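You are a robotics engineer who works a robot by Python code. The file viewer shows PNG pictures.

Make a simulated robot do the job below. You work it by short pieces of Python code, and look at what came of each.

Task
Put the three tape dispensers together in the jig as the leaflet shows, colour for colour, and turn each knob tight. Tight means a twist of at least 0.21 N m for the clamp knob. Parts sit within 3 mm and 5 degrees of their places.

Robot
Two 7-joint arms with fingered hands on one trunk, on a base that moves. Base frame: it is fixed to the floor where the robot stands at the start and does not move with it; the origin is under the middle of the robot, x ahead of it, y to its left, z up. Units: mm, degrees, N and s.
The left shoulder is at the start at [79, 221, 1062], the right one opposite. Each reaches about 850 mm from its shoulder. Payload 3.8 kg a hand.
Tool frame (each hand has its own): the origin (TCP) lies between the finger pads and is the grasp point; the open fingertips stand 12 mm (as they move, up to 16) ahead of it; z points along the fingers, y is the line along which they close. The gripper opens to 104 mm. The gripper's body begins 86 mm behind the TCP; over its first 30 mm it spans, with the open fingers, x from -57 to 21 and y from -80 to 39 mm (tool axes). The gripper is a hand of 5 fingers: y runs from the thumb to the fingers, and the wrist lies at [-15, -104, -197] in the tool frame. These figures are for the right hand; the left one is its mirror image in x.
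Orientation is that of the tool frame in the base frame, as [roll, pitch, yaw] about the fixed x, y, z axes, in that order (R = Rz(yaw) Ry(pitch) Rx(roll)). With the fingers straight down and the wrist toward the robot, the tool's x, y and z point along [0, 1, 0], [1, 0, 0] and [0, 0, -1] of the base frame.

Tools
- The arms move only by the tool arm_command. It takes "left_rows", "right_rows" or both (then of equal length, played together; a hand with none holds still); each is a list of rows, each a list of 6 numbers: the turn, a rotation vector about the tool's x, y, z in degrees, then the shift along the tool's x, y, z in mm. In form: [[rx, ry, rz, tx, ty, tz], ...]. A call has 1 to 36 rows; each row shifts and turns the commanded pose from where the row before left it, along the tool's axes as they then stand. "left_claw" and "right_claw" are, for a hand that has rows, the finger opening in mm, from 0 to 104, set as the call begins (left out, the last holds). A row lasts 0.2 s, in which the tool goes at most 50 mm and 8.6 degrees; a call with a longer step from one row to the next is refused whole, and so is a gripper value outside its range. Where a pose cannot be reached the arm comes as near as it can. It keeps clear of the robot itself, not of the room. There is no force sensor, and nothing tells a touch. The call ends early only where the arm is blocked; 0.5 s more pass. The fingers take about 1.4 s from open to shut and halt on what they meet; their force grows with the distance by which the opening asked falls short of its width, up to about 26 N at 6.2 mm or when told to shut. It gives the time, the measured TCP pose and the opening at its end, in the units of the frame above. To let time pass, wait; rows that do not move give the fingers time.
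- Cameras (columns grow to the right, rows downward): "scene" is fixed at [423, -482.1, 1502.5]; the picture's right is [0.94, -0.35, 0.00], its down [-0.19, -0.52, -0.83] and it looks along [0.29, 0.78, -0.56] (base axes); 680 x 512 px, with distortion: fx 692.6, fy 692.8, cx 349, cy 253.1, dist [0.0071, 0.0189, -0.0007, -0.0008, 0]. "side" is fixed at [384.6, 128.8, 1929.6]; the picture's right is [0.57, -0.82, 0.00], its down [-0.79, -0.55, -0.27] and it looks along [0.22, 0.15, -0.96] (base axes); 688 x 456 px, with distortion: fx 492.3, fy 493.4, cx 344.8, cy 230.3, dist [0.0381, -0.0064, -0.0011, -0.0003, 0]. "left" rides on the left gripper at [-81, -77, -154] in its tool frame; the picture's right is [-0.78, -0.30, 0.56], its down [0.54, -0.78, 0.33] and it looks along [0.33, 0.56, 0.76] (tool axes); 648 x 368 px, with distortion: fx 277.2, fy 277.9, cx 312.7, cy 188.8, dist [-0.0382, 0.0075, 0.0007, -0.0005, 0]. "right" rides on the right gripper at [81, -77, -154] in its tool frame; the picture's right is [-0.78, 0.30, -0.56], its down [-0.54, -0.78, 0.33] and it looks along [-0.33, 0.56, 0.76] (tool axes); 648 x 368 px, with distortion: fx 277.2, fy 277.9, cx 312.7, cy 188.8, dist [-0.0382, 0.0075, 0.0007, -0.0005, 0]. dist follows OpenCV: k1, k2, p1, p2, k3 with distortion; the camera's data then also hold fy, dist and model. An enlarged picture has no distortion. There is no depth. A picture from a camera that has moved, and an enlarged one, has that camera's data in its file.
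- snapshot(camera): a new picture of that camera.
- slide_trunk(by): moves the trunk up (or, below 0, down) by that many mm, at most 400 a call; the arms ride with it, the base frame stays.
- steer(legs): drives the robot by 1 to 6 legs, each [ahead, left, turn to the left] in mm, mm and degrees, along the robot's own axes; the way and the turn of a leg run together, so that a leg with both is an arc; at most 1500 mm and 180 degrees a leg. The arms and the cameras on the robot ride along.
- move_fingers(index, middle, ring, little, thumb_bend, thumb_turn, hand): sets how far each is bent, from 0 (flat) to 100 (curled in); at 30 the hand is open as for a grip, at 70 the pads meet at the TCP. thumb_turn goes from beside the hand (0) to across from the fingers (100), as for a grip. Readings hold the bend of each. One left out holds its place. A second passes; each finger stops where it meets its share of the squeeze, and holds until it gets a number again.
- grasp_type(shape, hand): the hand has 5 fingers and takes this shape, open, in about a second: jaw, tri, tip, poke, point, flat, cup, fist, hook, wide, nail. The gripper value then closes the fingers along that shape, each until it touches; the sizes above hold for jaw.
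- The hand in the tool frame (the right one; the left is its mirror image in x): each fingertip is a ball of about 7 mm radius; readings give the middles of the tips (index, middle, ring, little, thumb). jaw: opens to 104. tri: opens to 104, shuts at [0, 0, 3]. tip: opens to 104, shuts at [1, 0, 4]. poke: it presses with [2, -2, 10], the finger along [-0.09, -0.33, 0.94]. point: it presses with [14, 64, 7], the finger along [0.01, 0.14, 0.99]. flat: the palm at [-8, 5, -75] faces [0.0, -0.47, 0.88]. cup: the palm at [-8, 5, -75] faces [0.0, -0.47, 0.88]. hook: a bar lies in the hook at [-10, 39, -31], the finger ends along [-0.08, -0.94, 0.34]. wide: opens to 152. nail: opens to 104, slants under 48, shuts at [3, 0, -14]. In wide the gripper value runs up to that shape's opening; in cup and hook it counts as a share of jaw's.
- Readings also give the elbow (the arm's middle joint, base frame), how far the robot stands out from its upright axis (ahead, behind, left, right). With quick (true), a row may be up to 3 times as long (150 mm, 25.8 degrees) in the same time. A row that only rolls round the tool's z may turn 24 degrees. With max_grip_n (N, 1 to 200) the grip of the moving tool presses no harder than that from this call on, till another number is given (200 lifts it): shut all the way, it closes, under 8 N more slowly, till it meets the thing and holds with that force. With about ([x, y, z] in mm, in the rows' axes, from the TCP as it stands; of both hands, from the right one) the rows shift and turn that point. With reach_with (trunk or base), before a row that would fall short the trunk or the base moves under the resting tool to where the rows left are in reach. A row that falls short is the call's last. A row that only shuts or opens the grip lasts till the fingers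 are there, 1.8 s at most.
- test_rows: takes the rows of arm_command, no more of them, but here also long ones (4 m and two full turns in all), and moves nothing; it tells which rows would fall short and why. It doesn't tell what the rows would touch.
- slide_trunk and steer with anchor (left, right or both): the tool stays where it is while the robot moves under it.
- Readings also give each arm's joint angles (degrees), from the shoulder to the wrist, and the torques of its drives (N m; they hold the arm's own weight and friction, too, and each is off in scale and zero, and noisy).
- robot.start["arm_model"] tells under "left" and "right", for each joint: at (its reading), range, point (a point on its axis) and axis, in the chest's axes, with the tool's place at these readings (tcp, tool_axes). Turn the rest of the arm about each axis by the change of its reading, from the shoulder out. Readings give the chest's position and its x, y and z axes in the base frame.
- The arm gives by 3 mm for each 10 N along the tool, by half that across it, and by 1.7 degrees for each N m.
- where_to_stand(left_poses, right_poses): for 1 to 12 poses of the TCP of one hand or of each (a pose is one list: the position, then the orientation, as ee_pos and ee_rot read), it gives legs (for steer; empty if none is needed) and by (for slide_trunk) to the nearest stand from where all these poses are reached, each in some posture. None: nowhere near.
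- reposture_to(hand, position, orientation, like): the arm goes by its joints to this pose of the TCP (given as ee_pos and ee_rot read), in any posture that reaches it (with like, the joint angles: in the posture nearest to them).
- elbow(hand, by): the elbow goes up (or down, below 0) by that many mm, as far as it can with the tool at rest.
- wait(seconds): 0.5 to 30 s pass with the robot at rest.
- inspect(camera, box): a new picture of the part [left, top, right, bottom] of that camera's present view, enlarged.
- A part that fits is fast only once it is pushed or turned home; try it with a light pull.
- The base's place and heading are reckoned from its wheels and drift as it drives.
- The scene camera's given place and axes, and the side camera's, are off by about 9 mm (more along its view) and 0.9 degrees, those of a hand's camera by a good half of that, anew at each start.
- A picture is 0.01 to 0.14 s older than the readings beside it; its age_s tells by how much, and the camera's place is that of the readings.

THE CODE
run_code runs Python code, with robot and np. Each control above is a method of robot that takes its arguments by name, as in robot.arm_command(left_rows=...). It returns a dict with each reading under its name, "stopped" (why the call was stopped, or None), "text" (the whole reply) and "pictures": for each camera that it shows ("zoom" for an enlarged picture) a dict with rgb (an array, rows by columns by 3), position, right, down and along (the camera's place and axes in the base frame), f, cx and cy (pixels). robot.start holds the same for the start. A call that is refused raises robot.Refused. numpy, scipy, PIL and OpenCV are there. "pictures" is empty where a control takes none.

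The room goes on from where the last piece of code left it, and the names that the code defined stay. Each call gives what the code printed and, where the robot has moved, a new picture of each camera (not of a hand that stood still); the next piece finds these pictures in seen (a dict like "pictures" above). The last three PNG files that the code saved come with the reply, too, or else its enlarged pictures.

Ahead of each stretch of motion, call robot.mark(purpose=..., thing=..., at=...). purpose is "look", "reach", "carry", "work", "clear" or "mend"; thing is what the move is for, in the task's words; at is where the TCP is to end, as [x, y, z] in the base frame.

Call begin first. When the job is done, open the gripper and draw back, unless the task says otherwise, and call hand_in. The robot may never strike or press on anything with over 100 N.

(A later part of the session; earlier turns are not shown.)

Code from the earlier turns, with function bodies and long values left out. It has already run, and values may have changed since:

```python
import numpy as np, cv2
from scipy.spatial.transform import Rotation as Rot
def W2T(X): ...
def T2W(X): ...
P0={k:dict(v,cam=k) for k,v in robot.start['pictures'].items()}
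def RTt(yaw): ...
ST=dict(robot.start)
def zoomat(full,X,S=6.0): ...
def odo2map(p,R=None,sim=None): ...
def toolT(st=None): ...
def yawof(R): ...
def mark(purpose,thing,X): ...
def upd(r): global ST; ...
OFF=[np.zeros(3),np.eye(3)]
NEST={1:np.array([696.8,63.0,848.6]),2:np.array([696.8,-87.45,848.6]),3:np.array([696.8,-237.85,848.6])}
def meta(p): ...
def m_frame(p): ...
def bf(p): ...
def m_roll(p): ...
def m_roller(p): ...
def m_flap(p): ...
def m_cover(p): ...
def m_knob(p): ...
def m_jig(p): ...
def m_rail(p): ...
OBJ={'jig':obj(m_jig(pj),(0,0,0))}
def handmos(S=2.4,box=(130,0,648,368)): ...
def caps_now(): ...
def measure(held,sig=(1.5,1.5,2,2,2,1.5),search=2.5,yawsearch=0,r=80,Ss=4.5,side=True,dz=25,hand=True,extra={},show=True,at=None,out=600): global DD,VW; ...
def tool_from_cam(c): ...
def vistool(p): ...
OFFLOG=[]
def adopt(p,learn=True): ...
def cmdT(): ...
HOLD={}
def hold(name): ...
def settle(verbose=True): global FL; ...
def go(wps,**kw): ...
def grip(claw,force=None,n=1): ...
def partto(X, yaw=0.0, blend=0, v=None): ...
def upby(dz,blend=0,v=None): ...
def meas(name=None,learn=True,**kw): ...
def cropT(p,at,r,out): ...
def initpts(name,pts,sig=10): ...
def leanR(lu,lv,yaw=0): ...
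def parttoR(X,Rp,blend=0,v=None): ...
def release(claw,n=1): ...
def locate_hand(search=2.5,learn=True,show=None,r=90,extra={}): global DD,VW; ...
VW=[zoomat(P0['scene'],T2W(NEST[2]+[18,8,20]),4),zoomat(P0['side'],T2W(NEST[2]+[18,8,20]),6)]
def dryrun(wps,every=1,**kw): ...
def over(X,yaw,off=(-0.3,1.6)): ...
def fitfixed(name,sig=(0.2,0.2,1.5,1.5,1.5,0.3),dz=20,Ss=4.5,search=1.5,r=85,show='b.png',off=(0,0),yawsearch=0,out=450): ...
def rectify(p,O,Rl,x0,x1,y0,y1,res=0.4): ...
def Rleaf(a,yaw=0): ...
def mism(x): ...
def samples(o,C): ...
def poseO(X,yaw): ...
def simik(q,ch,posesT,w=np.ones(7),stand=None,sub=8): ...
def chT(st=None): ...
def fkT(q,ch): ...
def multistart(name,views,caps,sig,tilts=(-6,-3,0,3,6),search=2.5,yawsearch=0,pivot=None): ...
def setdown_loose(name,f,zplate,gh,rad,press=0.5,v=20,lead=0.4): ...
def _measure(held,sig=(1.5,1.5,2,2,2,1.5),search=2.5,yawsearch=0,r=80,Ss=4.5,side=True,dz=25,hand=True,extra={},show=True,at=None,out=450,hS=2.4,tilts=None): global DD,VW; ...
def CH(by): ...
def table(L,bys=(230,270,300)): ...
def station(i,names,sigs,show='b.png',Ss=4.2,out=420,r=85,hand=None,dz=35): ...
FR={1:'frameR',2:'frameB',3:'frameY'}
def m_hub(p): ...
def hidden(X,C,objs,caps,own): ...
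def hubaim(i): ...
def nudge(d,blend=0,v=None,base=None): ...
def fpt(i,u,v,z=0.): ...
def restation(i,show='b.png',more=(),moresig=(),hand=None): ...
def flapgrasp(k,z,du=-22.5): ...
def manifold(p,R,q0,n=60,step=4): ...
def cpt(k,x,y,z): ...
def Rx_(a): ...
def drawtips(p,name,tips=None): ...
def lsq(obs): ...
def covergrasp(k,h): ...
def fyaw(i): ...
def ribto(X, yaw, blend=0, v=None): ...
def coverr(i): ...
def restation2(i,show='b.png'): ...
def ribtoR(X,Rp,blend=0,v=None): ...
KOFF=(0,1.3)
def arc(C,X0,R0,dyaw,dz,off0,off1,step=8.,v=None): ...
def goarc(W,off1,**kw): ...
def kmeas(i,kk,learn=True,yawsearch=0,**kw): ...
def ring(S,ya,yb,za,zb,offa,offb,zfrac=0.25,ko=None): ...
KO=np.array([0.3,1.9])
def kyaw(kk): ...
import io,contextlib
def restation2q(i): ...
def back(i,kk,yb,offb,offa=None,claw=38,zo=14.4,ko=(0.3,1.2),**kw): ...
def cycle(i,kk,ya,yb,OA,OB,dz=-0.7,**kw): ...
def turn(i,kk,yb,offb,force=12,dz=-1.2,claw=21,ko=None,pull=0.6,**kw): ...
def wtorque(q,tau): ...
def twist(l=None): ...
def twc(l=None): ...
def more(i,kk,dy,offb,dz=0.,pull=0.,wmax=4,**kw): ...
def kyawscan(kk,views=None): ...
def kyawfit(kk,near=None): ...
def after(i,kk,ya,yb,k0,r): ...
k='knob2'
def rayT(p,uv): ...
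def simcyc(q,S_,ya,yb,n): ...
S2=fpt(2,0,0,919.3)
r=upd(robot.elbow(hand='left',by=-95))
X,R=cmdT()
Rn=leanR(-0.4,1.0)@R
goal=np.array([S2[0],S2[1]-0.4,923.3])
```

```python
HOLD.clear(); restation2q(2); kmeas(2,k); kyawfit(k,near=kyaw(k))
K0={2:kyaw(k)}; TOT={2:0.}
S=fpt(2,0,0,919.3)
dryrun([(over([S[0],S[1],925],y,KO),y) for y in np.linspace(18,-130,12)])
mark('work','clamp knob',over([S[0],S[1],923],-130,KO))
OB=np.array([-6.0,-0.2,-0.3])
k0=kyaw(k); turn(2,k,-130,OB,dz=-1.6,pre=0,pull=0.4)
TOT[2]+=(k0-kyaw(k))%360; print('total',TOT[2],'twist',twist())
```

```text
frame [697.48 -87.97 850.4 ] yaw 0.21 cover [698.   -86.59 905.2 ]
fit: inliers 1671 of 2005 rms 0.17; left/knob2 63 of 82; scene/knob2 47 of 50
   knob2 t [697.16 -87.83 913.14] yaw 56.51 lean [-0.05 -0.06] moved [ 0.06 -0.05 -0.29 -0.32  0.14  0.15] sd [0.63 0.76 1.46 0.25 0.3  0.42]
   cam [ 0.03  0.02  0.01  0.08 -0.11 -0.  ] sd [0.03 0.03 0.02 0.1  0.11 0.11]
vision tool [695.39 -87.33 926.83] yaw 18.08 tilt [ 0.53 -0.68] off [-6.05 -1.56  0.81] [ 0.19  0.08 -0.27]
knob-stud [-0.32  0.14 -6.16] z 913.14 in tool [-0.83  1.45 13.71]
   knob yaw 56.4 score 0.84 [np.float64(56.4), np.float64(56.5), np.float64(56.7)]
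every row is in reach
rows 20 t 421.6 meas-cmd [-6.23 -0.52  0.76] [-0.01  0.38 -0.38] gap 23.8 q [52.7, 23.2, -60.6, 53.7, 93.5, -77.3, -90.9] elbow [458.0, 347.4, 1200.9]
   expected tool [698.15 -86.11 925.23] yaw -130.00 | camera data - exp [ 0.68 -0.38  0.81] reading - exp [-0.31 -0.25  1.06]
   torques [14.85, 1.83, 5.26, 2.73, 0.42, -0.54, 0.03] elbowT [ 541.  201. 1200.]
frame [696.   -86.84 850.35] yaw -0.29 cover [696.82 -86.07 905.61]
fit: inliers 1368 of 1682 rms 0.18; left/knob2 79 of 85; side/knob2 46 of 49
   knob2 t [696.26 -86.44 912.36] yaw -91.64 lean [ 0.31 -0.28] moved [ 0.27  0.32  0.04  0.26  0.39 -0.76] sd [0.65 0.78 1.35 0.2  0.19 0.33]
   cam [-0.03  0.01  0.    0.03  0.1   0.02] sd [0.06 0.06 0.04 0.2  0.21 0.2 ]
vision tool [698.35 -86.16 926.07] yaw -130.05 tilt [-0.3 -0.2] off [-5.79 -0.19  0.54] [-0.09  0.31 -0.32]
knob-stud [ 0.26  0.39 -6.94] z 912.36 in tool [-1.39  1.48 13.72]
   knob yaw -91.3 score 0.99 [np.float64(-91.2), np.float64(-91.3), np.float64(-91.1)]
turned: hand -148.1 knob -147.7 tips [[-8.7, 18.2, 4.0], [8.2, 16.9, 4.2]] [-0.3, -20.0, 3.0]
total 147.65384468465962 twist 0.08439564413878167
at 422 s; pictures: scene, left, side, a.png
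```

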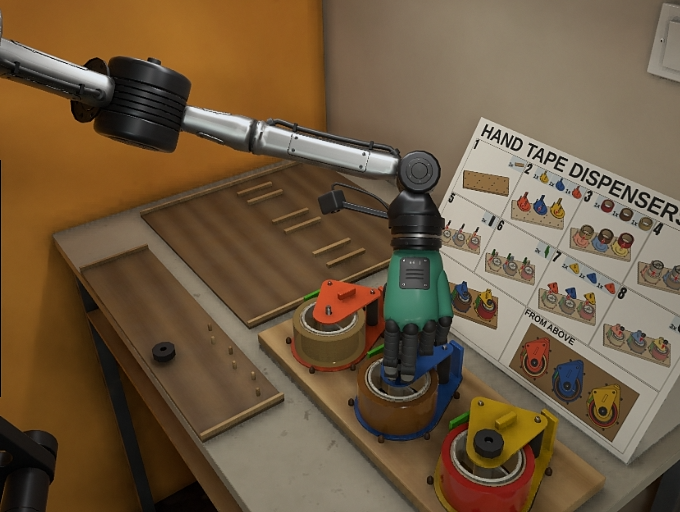

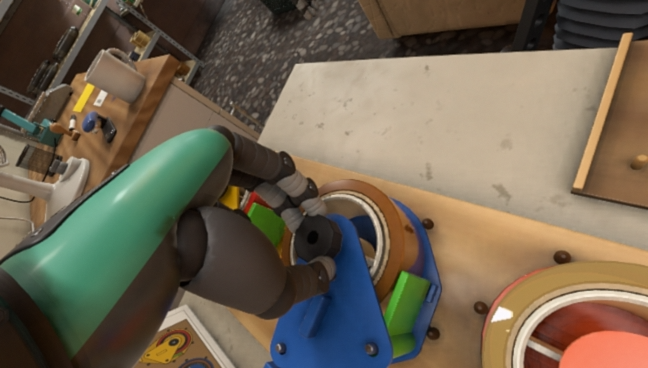

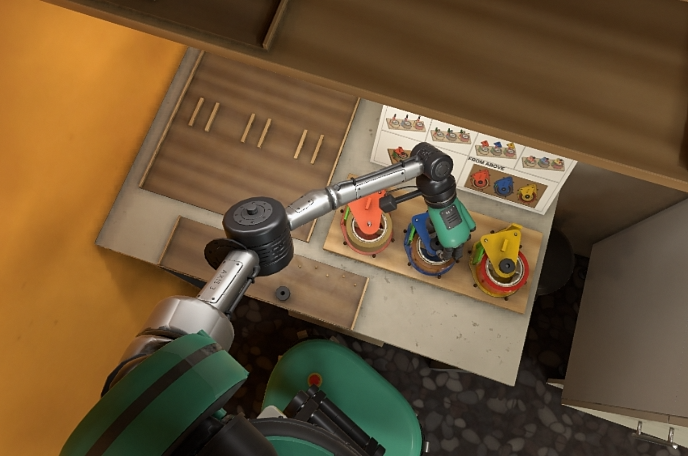

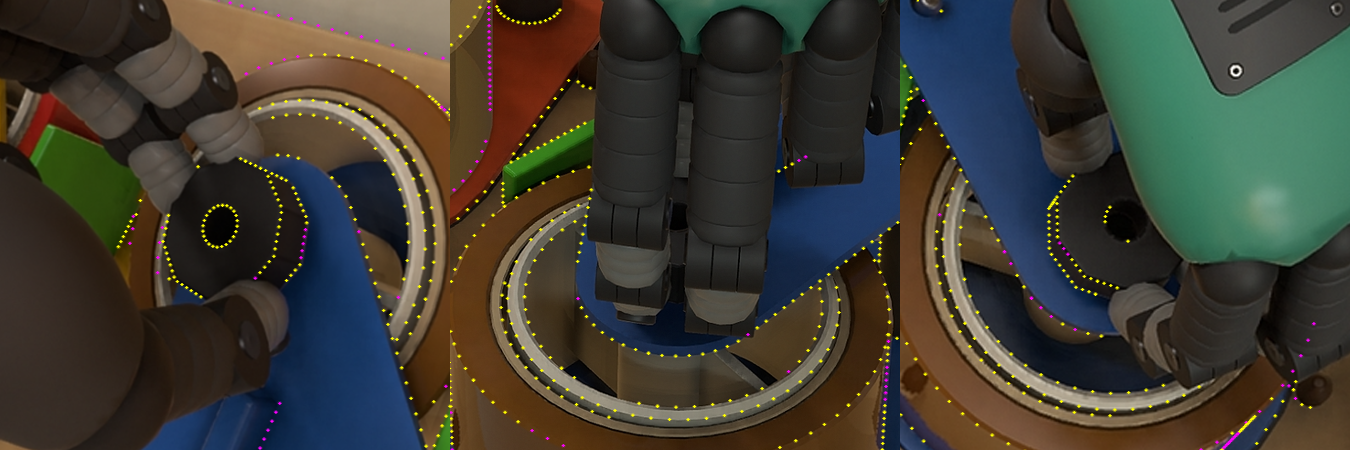

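```python
def cyc(i,kk,ya,yb,OA,OB,dz=-0.8,lagmax=7,**kw):
    kb=kyaw(kk); b=io.StringIO(); ok=True
    try:
      with contextlib.redirect_stdout(b):
        back(i,kk,ya,OA,offa=OB.copy(),zo=13.9); kyawfit(kk,near=kb); TOT[i]-=(kyaw(kk)-kb+180)%360-180
        X,R=toolT(); e=R.T@(OBJ[kk]['t']-X); s='t %.0f back: knob z %.2f slip %.1f in tool %s off %s q %s'%(ST['time_s'],OBJ[kk]['t'][2],(kyaw(kk)-kb+180)%360-180,np.round(e,1),np.round(OFF[0],1),np.round(ST['left_joint angles']))
        if np.hypot(e[0]-0.3,e[1]-1.5)>2.4: s+=' OFF CENTRE'; ok=False
        else:
            k0=kyaw(kk); y0=yawof(R); turn(i,kk,yb,OB,dz=dz,**kw)
            X,R=toolT(); e=R.T@(OBJ[kk]['t']-X); lag=(kyaw(kk)-k0-(yawof(R)-y0)+180)%360-180; TOT[i]+=y0-yawof(R)-lag
            s+='\n   turn: total %.0f lag %.1f knob z %.2f twist %.2f yawlag %.2f in tool %s off %s frame %s yaw %.2f'%(TOT[i],lag,OBJ[kk]['t'][2],twist(),OFFLOG[-1][3][2],np.round(e,1),np.round(OFF[0],1),np.round(OBJ[FR[i]]['t']-NEST[i],1),fyaw(i))
            if abs(lag)>lagmax: s+=' LAG'; ok=False
    except Exception:
        print(b.getvalue()[-1500:]); raise
    print(s); return ok
OA=np.array([-6.3,-1.4,-0.6]); OB=np.array([-5.7,-0.2,-0.3])
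for n in range(3):
    if not cyc(2,k,-7,-130,OA,OB): break
```

```text
t 426 back: knob z 912.24 slip 0.5 in tool [ 0.1  1.8 14.7] off [-6.8 -0.9  0.1] q [ 29.  26. -53.  96.   4. -78.  68.]
   turn: total 266 lag 4.2 knob z 912.28 twist -0.01 yawlag -0.35 in tool [ 0.2  0.8 14.2] off [-6.1  0.2  0. ] frame [-0.   1.6  0. ] yaw -1.93
t 436 back: knob z 911.91 slip 0.4 in tool [-0.1  1.4 14.8] off [-6.4 -1.1 -0.1] q [ 31.  28. -56.  96.   6. -78.  70.]
   turn: total 390 lag -0.5 knob z 911.81 twist 0.08 yawlag -0.18 in tool [ 0.8  1.2 13.9] off [-6.4  0.6 -0.5] frame [0.3 1.7 0. ] yaw -2.55
t 445 back: knob z 911.46 slip -0.5 in tool [-0.   1.7 14.3] off [-6.7 -1.2 -0.5] q [ 33.  28. -58.  95.   7. -77.  71.]
   turn: total 511 lag 3.0 knob z 911.24 twist -0.01 yawlag -0.49 in tool [-0.9  1.9 13.5] off [-4.9  0.3 -0.6] frame [-0.1  1.6  0. ] yaw -1.83
at 450 s; pictures: scene, side, a.png
```

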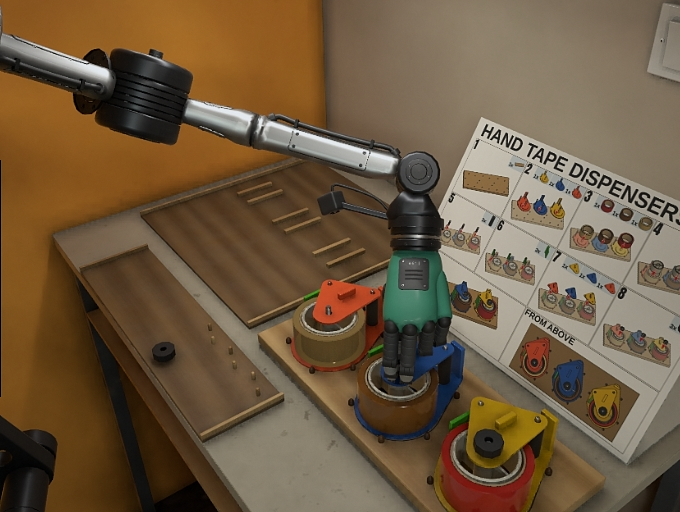

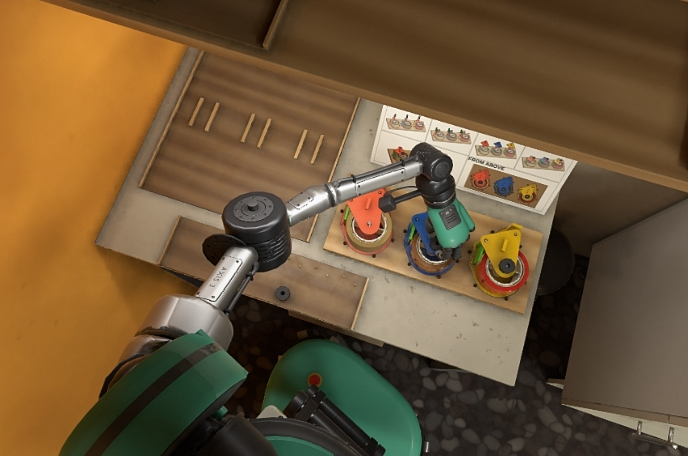

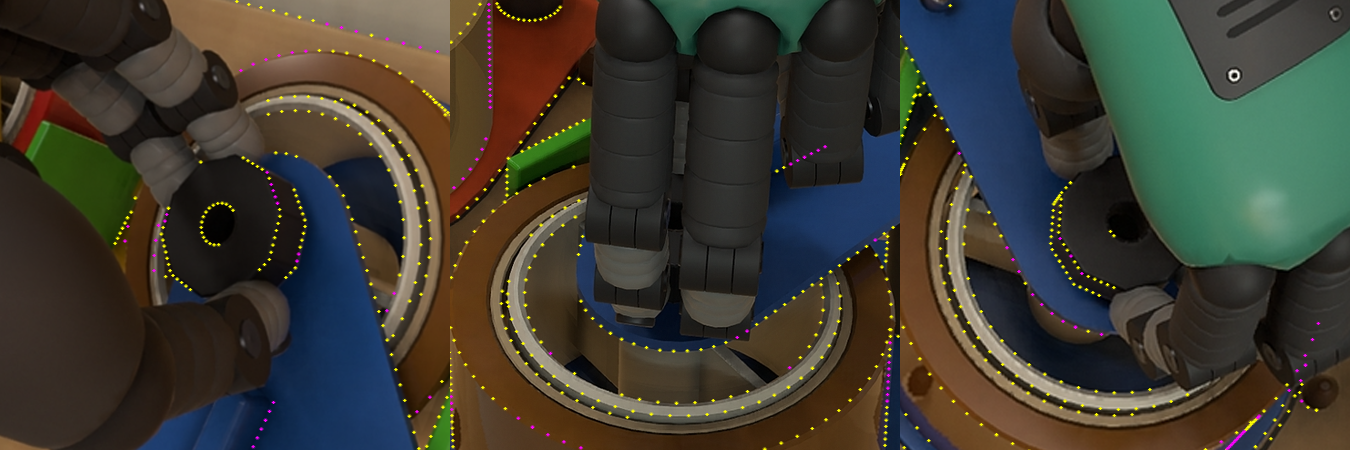

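```python
OA=np.array([-6.6,-1.1,-0.2]); OB=np.array([-5.7,0.5,-0.3])
for n in range(4):
    if not cyc(2,k,-7,-131,OA,OB): break
```

```text
t 455 back: knob z 911.02 slip -0.1 in tool [-0.1  1.1 13.6] off [-6.4 -0.9 -0.7] q [ 34.  29. -60.  95.   8. -77.  72.]
   turn: total 635 lag 0.2 knob z 910.80 twist 0.03 yawlag -0.39 in tool [-0.8  1.6 12.6] off [-5.2  0.4 -0.7] frame [-0.4  1.2  0. ] yaw -2.35
t 464 back: knob z 910.56 slip 0.2 in tool [ 0.8  1.2 14.2] off [-6.2 -1.4 -0.1] q [ 36.  30. -62.  95.  10. -76.  74.]
   turn: total 756 lag 3.1 knob z 910.05 twist 0.08 yawlag -0.31 in tool [ 0.5  1.6 13.1] off [-5.9  0.5 -1.1] frame [-0.7  0.4  0. ] yaw -1.75
t 473 back: knob z 910.18 slip 0.3 in tool [ 1.2  1.8 13.6] off [-6.3 -1.7 -0.4] q [ 38.  30. -65.  95.  11. -76.  75.]
   turn: total 878 lag 1.9 knob z 909.93 twist -0.02 yawlag -0.43 in tool [ 0.1  1.3 12.5] off [-6.3  0.4 -0.8] frame [-0.6  0.7  0. ] yaw -1.92
t 482 back: knob z 909.69 slip 1.2 in tool [ 0.6  1.2 14.2] off [-6.2 -1.3 -0.2] q [ 40.  31. -68.  95.  12. -76.  78.]
   turn: total 1001 lag -0.5 knob z 909.26 twist -0.00 yawlag -0.51 in tool [-0.9  1.1 13.2] off [-5.   0.4 -0.9] frame [-0.2  1.4  0. ] yaw -2.42
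at 487 s; pictures: scene, side, a.png
```

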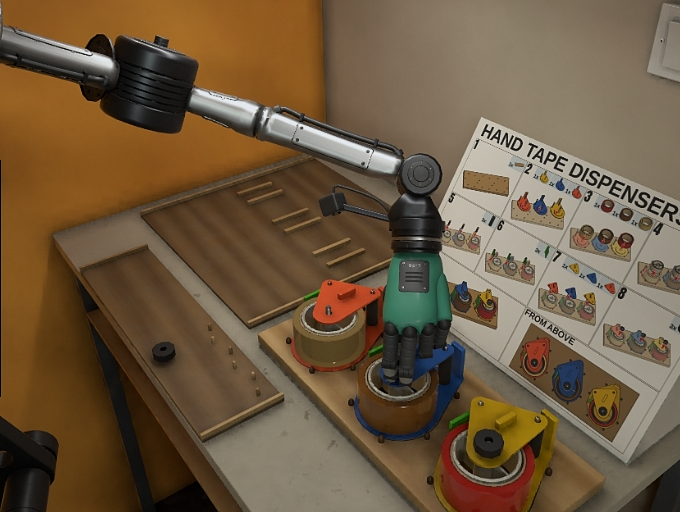

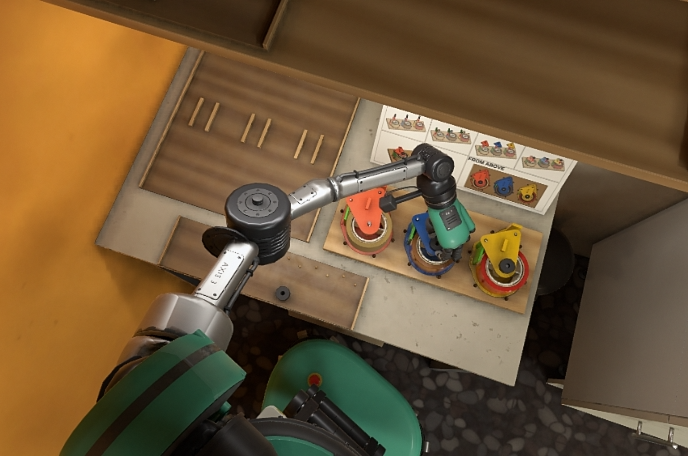

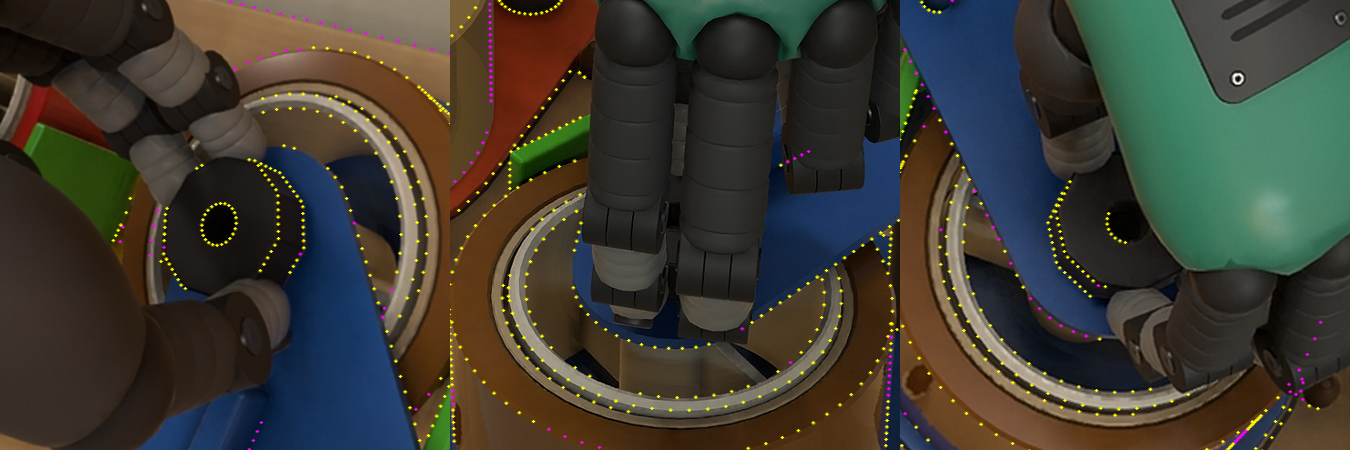

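```python
OB=np.array([-5.5,0.5,-0.6])
cyc(2,k,-7,-131,OA,OB,dz=-0.7,force=24,claw=18,pull=0.4)
print(ST['left_joint torques'],ST['left_fingertips'])
```

```text
t 492 back: knob z 909.31 slip -0.1 in tool [ 0.4  1.4 14. ] off [-6.7 -1.1 -0.1] q [ 42.  32. -71.  95.  13. -75.  80.]
   turn: total 1108 lag 16.7 knob z 909.32 twist 0.34 yawlag 0.10 in tool [ 0.4  1.4 12.9] off [-5.7  1.2 -0.9] frame [0.1 1.8 0. ] yaw -2.75 LAG
[16.02, 0.0, 5.94, 3.46, 1.02, -0.25, -0.2] [[-9.4, 16.7, 4.1], [8.7, 17.5, 4.0], [25.6, -4.0, -66.0], [37.5, -6.5, -71.7], [-3.8, -19.2, 2.7]]
at 497 s; pictures: scene, side, a.png
```

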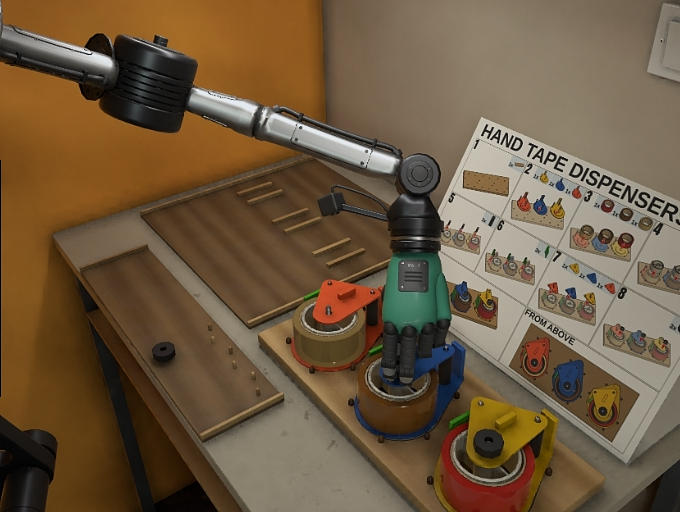

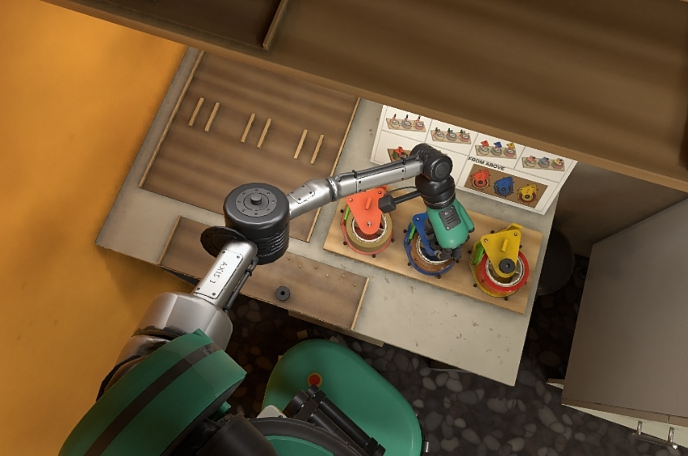

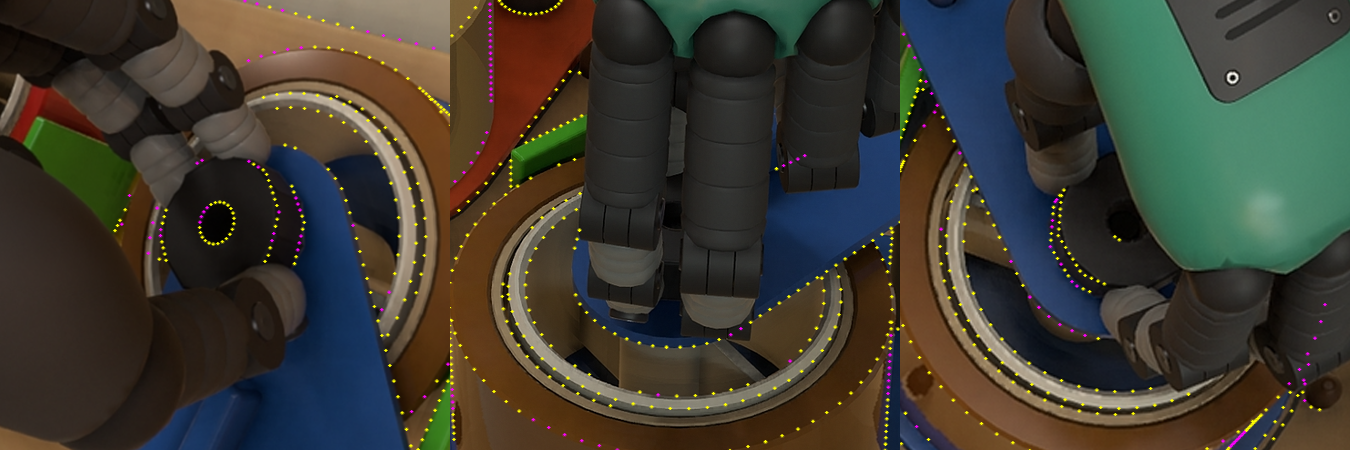

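```python
OFF[1]=Rot.from_rotvec(np.radians([0,0.2,-0.38])).as_matrix()
k0=kyaw(k)
X,R=cmdT(); print(yawof(R)); S=fpt(2,0,0,919.3)
dryrun([(over([S[0],S[1],X[2]],y,KO),y) for y in (-136,-142)])
more(2,k,-10,np.array([-5.6,0.9,-0.7]),grip=26,claw=18)
TOT[2]+=(k0-kyaw(k))%360; print(TOT)
```

```text
-131.0466842391151
every row is in reach
rows 5 t 498.0 meas-cmd [-5.01  0.14 -0.68] [ 0.03  0.06 -0.14] gap 21.7 q [60.8, 20.1, -75.8, 44.8, 105.5, -78.8, -103.3] elbow [478.5, 329.1, 1225.8]
   expected tool [698.06 -84.17 922.27] yaw -141.05 | camera data - exp [ 0.84 -0.2  -0.24] reading - exp [ 0.36 -0.89  0.02]
   torques [16.91, -0.73, 5.77, 2.91, 0.64, 0.26, -0.32] elbowT [ 555.  178. 1225.]
frame [696.92 -85.53 850.4 ] yaw -2.78 cover [696.15 -84.84 905.77]
fit: inliers 1346 of 1660 rms 0.18; left/knob2 63 of 72; scene/knob2 17 of 17; side/knob2 27 of 30
   knob2 t [697.09 -85.69 908.95] yaw 19.35 lean [ 0.12 -0.48] moved [ 0.48  0.12  1.22  0.18 -0.17 -0.38] sd [0.66 0.8  1.56 0.2  0.21 0.24]
   cam [-0.04 -0.    0.   -0.02  0.15  0.01] sd [0.07 0.08 0.04 0.24 0.22 0.2 ]
vision tool [697.99 -84.01 922.46] yaw -140.68 tilt [ 0.03 -0.03] off [-5.71  1.04 -0.5 ] [-0.03  0.17 -0.01]
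knob-stud [  0.18  -0.17 -10.35] z 908.95 in tool [ 0.72  1.77 13.52]
   knob yaw 20.9 score 0.96 [np.float64(19.2), np.float64(20.9), np.float64(22.1)]
turned: hand -9.6 knob -7.2 tips [[-9.4, 16.7, 4.1], [8.6, 18.3, 4.6]] [-3.1, -19.3, 3.1]
twist 0.32 [ 0.03 -0.19 -1.13] yaw lag [-0.03  0.17 -0.01]
{2: np.float64(1115.4552496095166)}
at 498 s; pictures: scene, left, side, a.png
```

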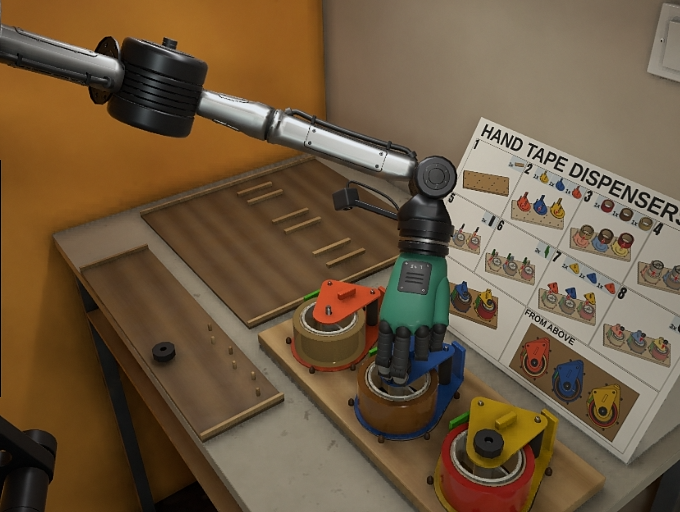

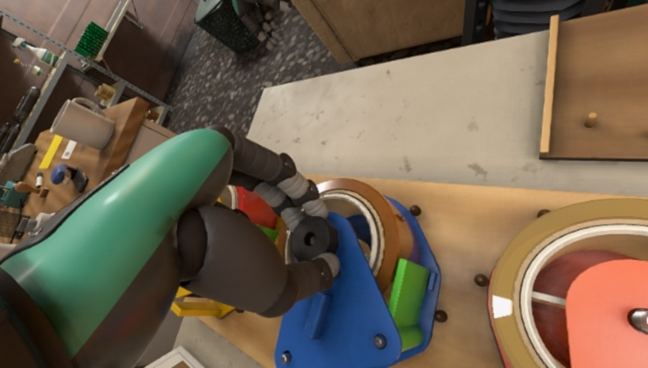

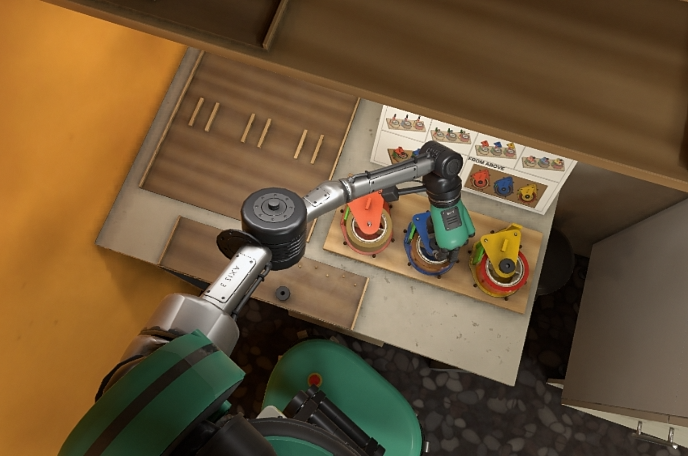

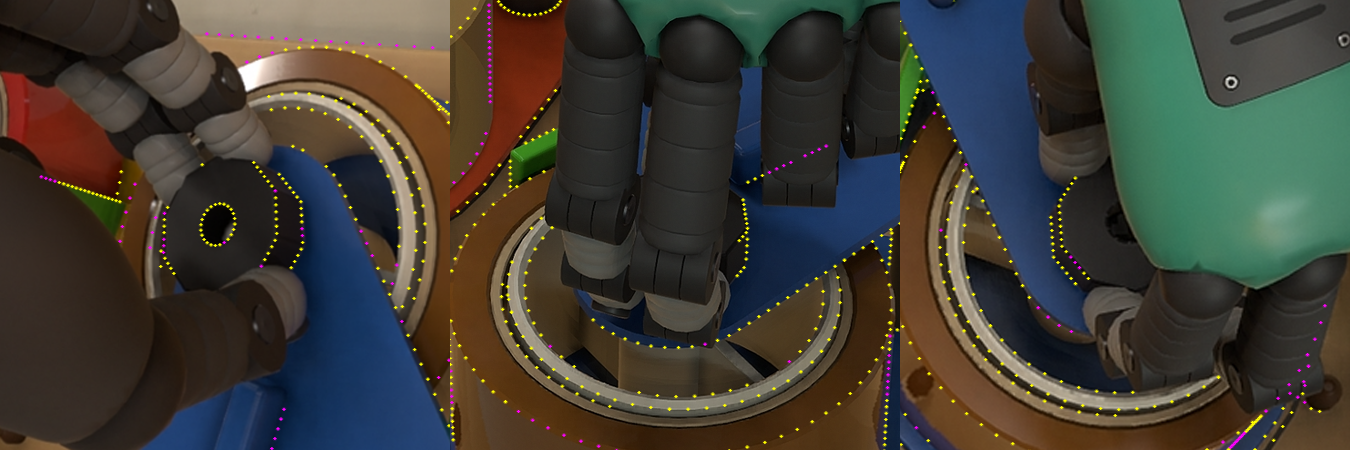

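```python
OFF[1]=Rot.from_rotvec(np.radians([0,0.2,-0.38])).as_matrix()
k0=kyaw(k)
X,R=cmdT(); print(yawof(R)); S=fpt(2,0,0,919.3)
dryrun([(over([S[0],S[1],X[2]],y,KO),y) for y in (-146,-153)])
more(2,k,-11,np.array([-5.7,1.0,-0.6]))
TOT[2]+=(k0-kyaw(k))%360; print(TOT)
```

```text
-141.0466842391151
every row is in reach
rows 5 t 499.3 meas-cmd [-4.54 -0.88 -1.48] [ 0.07 -0.15  0.06] gap 21.7 q [63.0, 13.3, -76.6, 33.9, 104.1, -86.0, -115.6] elbow [484.0, 293.5, 1232.8]
   expected tool [698.46 -84.37 922.46] yaw -152.05 | camera data - exp [ 1.43 -0.55 -0.8 ] reading - exp [ 0.58 -2.13 -0.88]
   torques [17.89, -1.04, 4.45, 2.77, 0.56, 0.26, -0.45] elbowT [ 551.  142. 1232.]
frame [697.07 -85.41 850.4 ] yaw -2.86 cover [696.17 -84.76 905.95]
fit: inliers 1430 of 1741 rms 0.19; left/knob2 69 of 74; scene/knob2 23 of 32; side/knob2 33 of 35
   knob2 t [697.14 -85.48 909.41] yaw 11.77 lean [-0.15  0.34] moved [-0.34 -0.15  1.82  0.07 -0.08  0.52] sd [0.6  0.74 1.37 0.19 0.18 0.2 ]
   cam [-0.03  0.03  0.02  0.06  0.09 -0.12] sd [0.05 0.07 0.03 0.24 0.16 0.19]
vision tool [698.65 -83.98 922.72] yaw -151.47 tilt [ 0.24 -0.14] off [-5.62  1.43 -0.35] [-0.06 -0.07  0.2 ]
knob-stud [ 0.07 -0.08 -9.89] z 909.41 in tool [ 0.54  2.08 13.31]
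   knob yaw 13.7 score 0.91 [np.float64(11.7), np.float64(13.7), np.float64(13.9)]
turned: hand -10.4 knob -7.3 tips [[-9.5, 18.1, 3.8], [8.0, 17.9, 3.8]] [-3.9, -19.2, 2.8]
twist 0.44 [-0.01 -0.2  -1.12] yaw lag [-0.06 -0.07  0.2 ]
{2: np.float64(1122.7422706820234)}
at 499 s; pictures: scene, left, side, a.png
```

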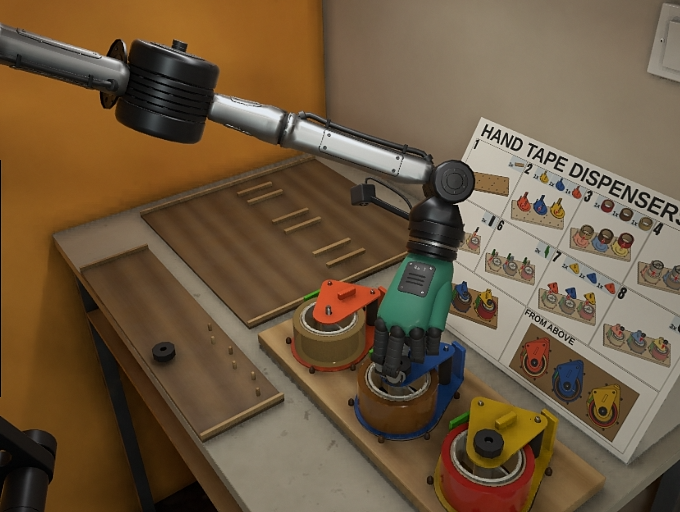

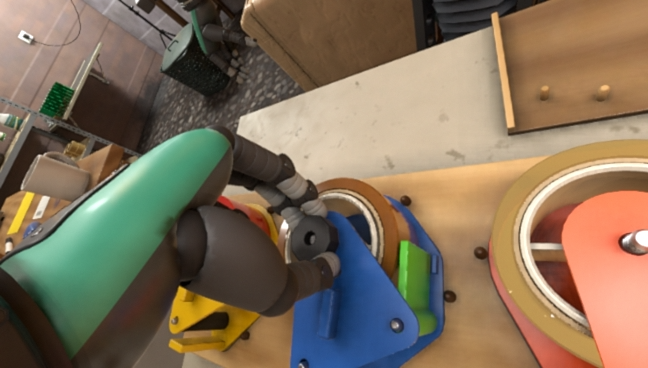

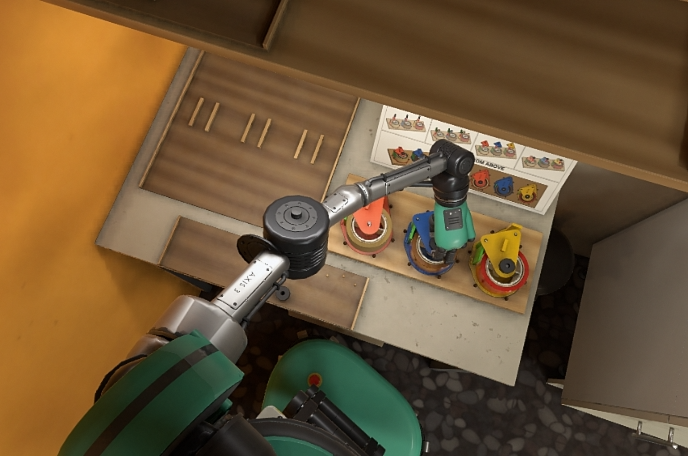

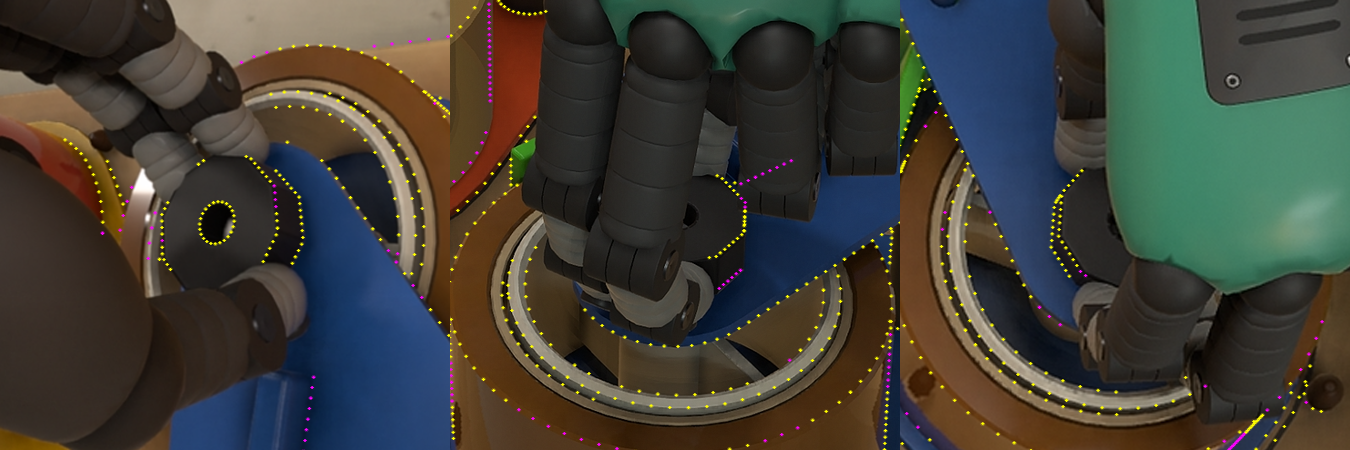

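```python
k='knob1'; K=OBJ[k]['t'].copy(); S=fpt(2,0,0,919.3); S1=fpt(1,0,0,919.3)
q0=np.array(ST['left_joint angles'])
for yp in (-25,-35,-45,-55,-65,-80,-95,-110):
    P_=[(over([S[0],S[1],923],-140,KO),-140),(over([S[0],S[1],950],-132,KO),-132),(np.array([610,40,950.]),(yp-132)/2),(np.array([525,170,900.]),yp-3),(over([K[0],K[1],872],yp,KOFF),yp),(over([K[0],K[1],851],yp,KOFF),yp),(over([K[0],K[1],875],yp,KOFF),yp),(np.array([580,160,925.]),yp*0.65),(np.array([668,85,958.]),10),(over([S1[0],S1[1],940],18,KO),18)]
    PP=[]
    for a,b in zip(P_[:-1],P_[1:]):
        for s in np.linspace(0,1,5)[1:]: PP.append((a[0]+(b[0]-a[0])*s,RTt(a[1]+(b[1]-a[1])*s)))
    o=simik(q0,chT(),PP); Q=np.array([a[0] for a in o])
    print(yp,'pick q',np.round(Q[19]),'el',np.round(o[19][1]),'q6max %.0f'%Q[:,5].max(),'margin %.0f'%min(a[3] for a in o),'err %.1f'%max(a[2] for a in o),'ev %.0f'%max(a[5] for a in o),'end',np.round(Q[-1]),np.round(o[-1][1]))
```

```text
-25 pick q [  9.  84. -82. 126. -30. -44. 109.] el [ 415.  467. 1301.] q6max -28 margin 11 err 0.5 ev 471 end [ 34.  51. -64. 110.  15. -87.  98.] [ 489.  352. 1196.]
-35 pick q [ 12.  86. -84. 124. -34. -35. 106.] el [ 415.  468. 1311.] q6max -24 margin 12 err 0.7 ev 472 end [ 35.  51. -65. 110.  16. -86.  98.] [ 492.  352. 1199.]
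-45 pick q [ 16.  87. -87. 122. -38. -26. 103.] el [ 416.  469. 1319.] q6max -19 margin 13 err 0.8 ev 474 end [ 37.  52. -68. 110.  17. -86. 100.] [ 496.  352. 1205.]
-55 pick q [ 25.  88. -94. 120. -42. -17. 100.] el [ 417.  470. 1323.] q6max -15 margin 14 err 0.9 ev 475 end [ 42.  53. -73. 110.  19. -85. 102.] [ 504.  352. 1216.]
-65 pick q [  45.   88. -112.  118.  -49.   -8.  100.] el [ 420.  469. 1326.] q6max -6 margin 15 err 1.3 ev 476 end [ 52.  54. -85. 110.  23. -83. 107.] [ 521.  349. 1241.]
-80 pick q [ 26.  88. -90. 115. 136.  -5. -95.] el [ 420.  468. 1323.] q6max -4 margin 16 err 1.4 ev 473 end [ 47.  53. -79. 110.  21. -84. 105.] [ 513.  351. 1229.]
-95 pick q [ 25.  86. -84. 111. 127. -18. -97.] el [ 425.  464. 1315.] q6max -11 margin 16 err 0.6 ev 471 end [ 39.  52. -69. 110.  18. -86. 100.] [ 499.  352. 1209.]
-110 pick q [  26.   83.  -82.  108.  121.  -31. -102.] el [ 431.  459. 1304.] q6max -15 margin 17 err 0.6 ev 469 end [ 37.  52. -67. 110.  17. -86.  99.] [ 495.  352. 1203.]
at 499 s; pictures: none, as the robot has not moved
```

```python
OFF[1]=Rot.from_rotvec(np.radians([0,0.1,-0.3])).as_matrix()
X,R=cmdT(); ya=yawof(R); yp=-35
w1=[(over([S[0],S[1],X[2]],ya+12,KO),ya+12,0,30)]
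w2=[(over([S[0],S[1],949],ya+16,KO),ya+16,12,30),(np.array([612,40,950.]),-84,50,None),(np.array([525,170,900.]),yp-3,22,None),(over([K[0],K[1],872],yp,KOFF),yp,0,30)]
dryrun(w1+w2+[(over([K[0],K[1],851],yp,KOFF),yp)])
mark('clear','clamp knob',over([S[0],S[1],949],ya+16,KO))
go(w1)
mark('reach','clamp knob',over([K[0],K[1],851.3],yp,KOFF))
OFF[0]=np.array([-7.0,1.6,-0.2])
w2[0]=upby(26,12,30)
go(w2,claw=38,grip=12,pre=1)
meas(k,r=50,dz=12,Ss=6)
X,R=toolT(); print(X, R.T@(OBJ[k]['t']-X))
```

```text
every row is in reach
rows 4 t 500.5 meas-cmd [-5.43  0.08 -0.18] [ 0.14  0.13 -0.64] gap 21.6 q [62.0, 20.3, -78.5, 44.7, 108.0, -78.0, -103.0] elbow [483.7, 332.8, 1229.0]
   elbowT [ 561.  180. 1228.]
   expected tool [698.34 -83.96 922.72] yaw -139.97 | camera data - exp [-0.2  -0.6   0.28] reading - exp [-0.19 -1.34  0.17]
rows 18 t 505.4 meas-cmd [-2.92  1.62 -1.21] [-0.1  -0.18 -0.51] gap 38.2 q [14.2, 89.8, -85.5, 128.2, -32.5, -34.7, 104.8] elbow [261.0, 573.9, 1329.6]
   elbowT [ 416.  474. 1329.]
   expected tool [502.19 198.29 872.  ] yaw -35.00 | camera data - exp [ 1.1  -0.32 -1.41] reading - exp [ 3.92 -1.13 -1.01]
fit: inliers 689 of 844 rms 0.20; left/knob1 99 of 100; scene/knob1 99 of 101; side/knob1 39 of 49
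   knob1 t [503.2  197.58 836.23] yaw -0.19 lean [1.01 1.17] moved [-1.12  0.99  0.02 -0.06  0.04 -0.08] sd [0.54 0.56 0.95 0.17 0.21 0.18]
   cam [-0.02  0.02  0.01 -0.23  0.1   0.16] sd [0.05 0.03 0.03 0.17 0.24 0.24]
vision tool [502.55 198.76 871.89] yaw -35.08 tilt [ 0.18 -0.22] off [-6.79  2.15 -0.31] [-0.16 -0.13 -0.38]
[502.55 198.76 871.89] [-0.54  1.04 35.67]
at 505 s; pictures: scene, left, side, a.png
```

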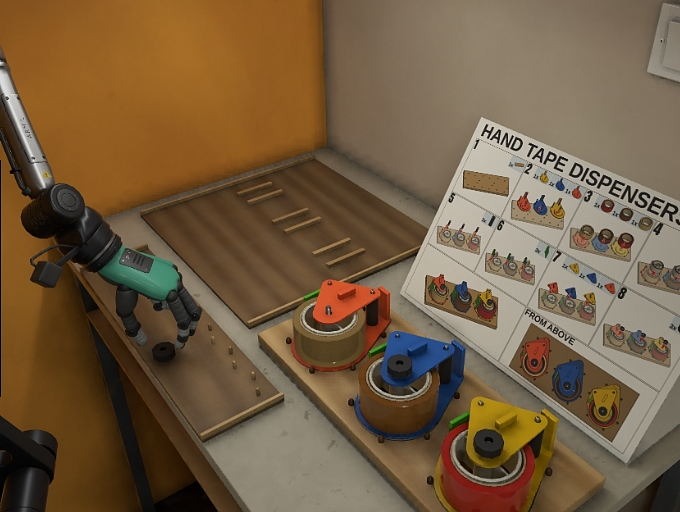

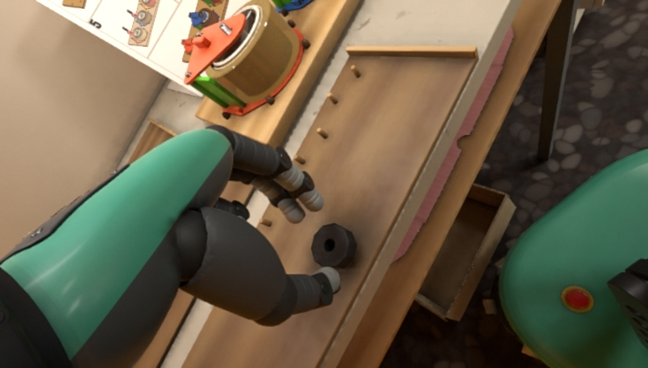

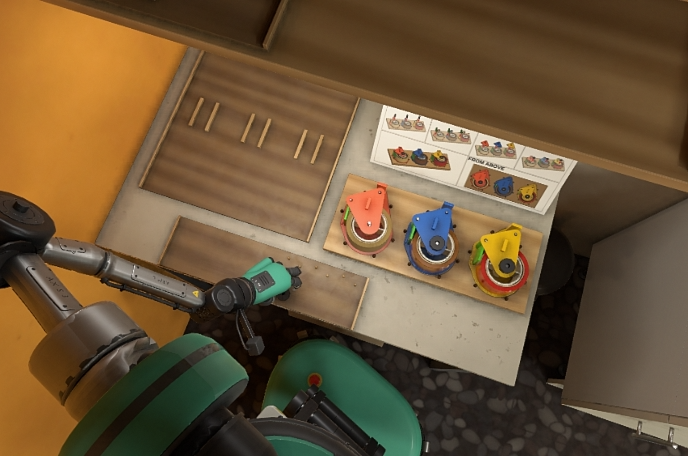

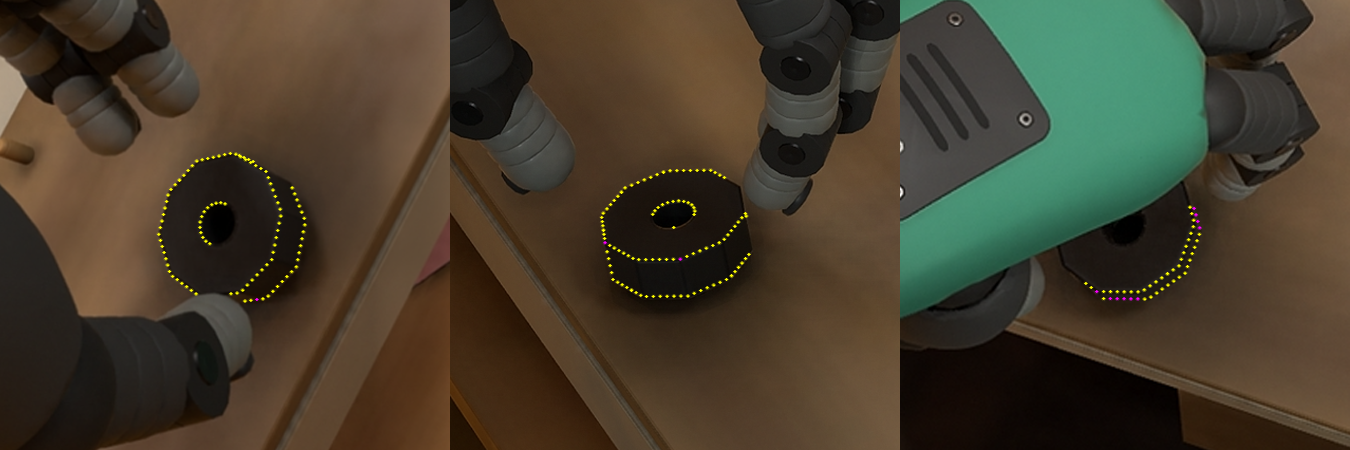

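```python
def kcheck(i,kk):
    global VW
    y0=kyaw(kk); restation2q(i); S=fpt(i,0,0,919.3); OBJ[kk]['t'][:2]=S[:2]; X=OBJ[kk]['t']+[0,0,12]
    VW=[zoomat(P0['scene'],T2W(X),6),zoomat(P0['side'],T2W(X),6)]
    kyawfit(kk,near=y0); kyawfit(kk,near=y0); print(kk,'yaw was %.1f now %.1f'%(y0,kyaw(kk)),'rel frame',OBJ[kk]['t']-OBJ[FR[i]]['t'])
kcheck(2,'knob2'); kcheck(3,'knob3')
K=OBJ[k]['t'].copy()
go([(over([K[0],K[1],851.3],yp,KOFF),yp,0,40)],claw=41)
meas(k,r=50,dz=12,Ss=6)
X,R=toolT(); e=R.T@(OBJ[k]['t']-X); print(X,e)
if np.hypot(e[0],e[1]-1.6)<2 and abs(e[2]-15)<1.6:
    grip(21,12); meas(k,r=50,dz=12,Ss=6); hold(k); print(HOLD['R'])
```

```text
frame [697.87 -86.22 850.45] yaw -1.61 cover [697.41 -85.31 905.19]
   knob yaw 14.5 score 0.85 [np.float64(14.5), np.float64(14.8), np.float64(14.9)]
   knob yaw 15.0 score 0.86 [np.float64(14.5), np.float64(15.0), np.float64(15.1)]
knob2 yaw was 13.7 now 15.0 rel frame [ 0.34  0.03 58.5 ]
frame [ 696.86 -236.14  850.76] yaw -2.43 cover [ 696.64 -235.34  905.73]
   knob yaw -12.0 score 0.97 [np.float64(-12.0), np.float64(-11.7), np.float64(-11.4)]
   knob yaw -11.8 score 0.97 [np.float64(-12.2), np.float64(-11.8), np.float64(-11.5)]
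knob3 yaw was -10.8 now -11.8 rel frame [ 0.06  0.02 58.3 ]
rows 2 t 506.1 meas-cmd [-3.64  2.75 -1.12] [-0.09  0.05 -0.49] gap 39.8 q [13.7, 86.1, -85.7, 124.2, -32.9, -34.5, 104.9] elbow [264.1, 566.8, 1314.7]
   elbowT [ 417.  466. 1314.]
   expected tool [502.14 198.33 851.3 ] yaw -35.00 | camera data - exp [ 1.3   0.03 -1.23] reading - exp [ 3.19 -0.32 -0.81]
fit: inliers 579 of 713 rms 0.19; left/knob1 107 of 110; scene/knob1 109 of 112; side/knob1 30 of 39
   knob1 t [503.04 197.24 836.49] yaw 0.01 lean [1.01 1.43] moved [-0.26 -0.    0.2  -0.16 -0.34  0.26] sd [0.5  0.52 0.89 0.15 0.2  0.18]
   cam [-0.02  0.02  0.05 -0.1  -0.23  0.11] sd [0.06 0.04 0.04 0.18 0.29 0.28]
vision tool [501.99 197.84 850.89] yaw -34.97 tilt [-0.33  0.18] off [-6.79  1.64 -0.72] [-0.07  0.23 -0.35]
[501.99 197.84 850.89] [ 0.12  1.29 14.4 ]
gap 26.0 tips [[-8.9, 17.0, 4.1], [10.2, 18.4, 2.6]] [-0.4, -20.0, 2.4] t 507.2
   expected tool [501.99 197.84 850.89] yaw -34.97 | camera data - exp [ 1.61  0.7  -0.41] reading - exp [ 3.48  0.34 -0.  ]
fit: inliers 485 of 622 rms 0.19; left/knob1 59 of 62; scene/knob1 76 of 77; side/knob1 24 of 31
   knob1 t [503.46 197.84 837.05] yaw -0.62 lean [0.31 0.84] moved [ 0.59 -0.71 -0.63  0.42  0.6   0.56] sd [0.62 0.65 1.16 0.2  0.25 0.22]
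   cam [-0.02  0.02  0.04 -0.08 -0.2   0.11] sd [0.06 0.05 0.04 0.2  0.29 0.29]
vision tool [502.34 198.02 851.24] yaw -35.00 tilt [-0.27  0.23] off [-6.51  1.92 -0.37] [-0.01  0.19 -0.38]
in hand [ 0.49  1.11 14.19]
[[ 0.56  0.83  0.02]
 [ 0.83 -0.56 -0.01]
 [ 0.    0.02 -1.  ]]
at 507 s; pictures: scene, left, side, a.png
```

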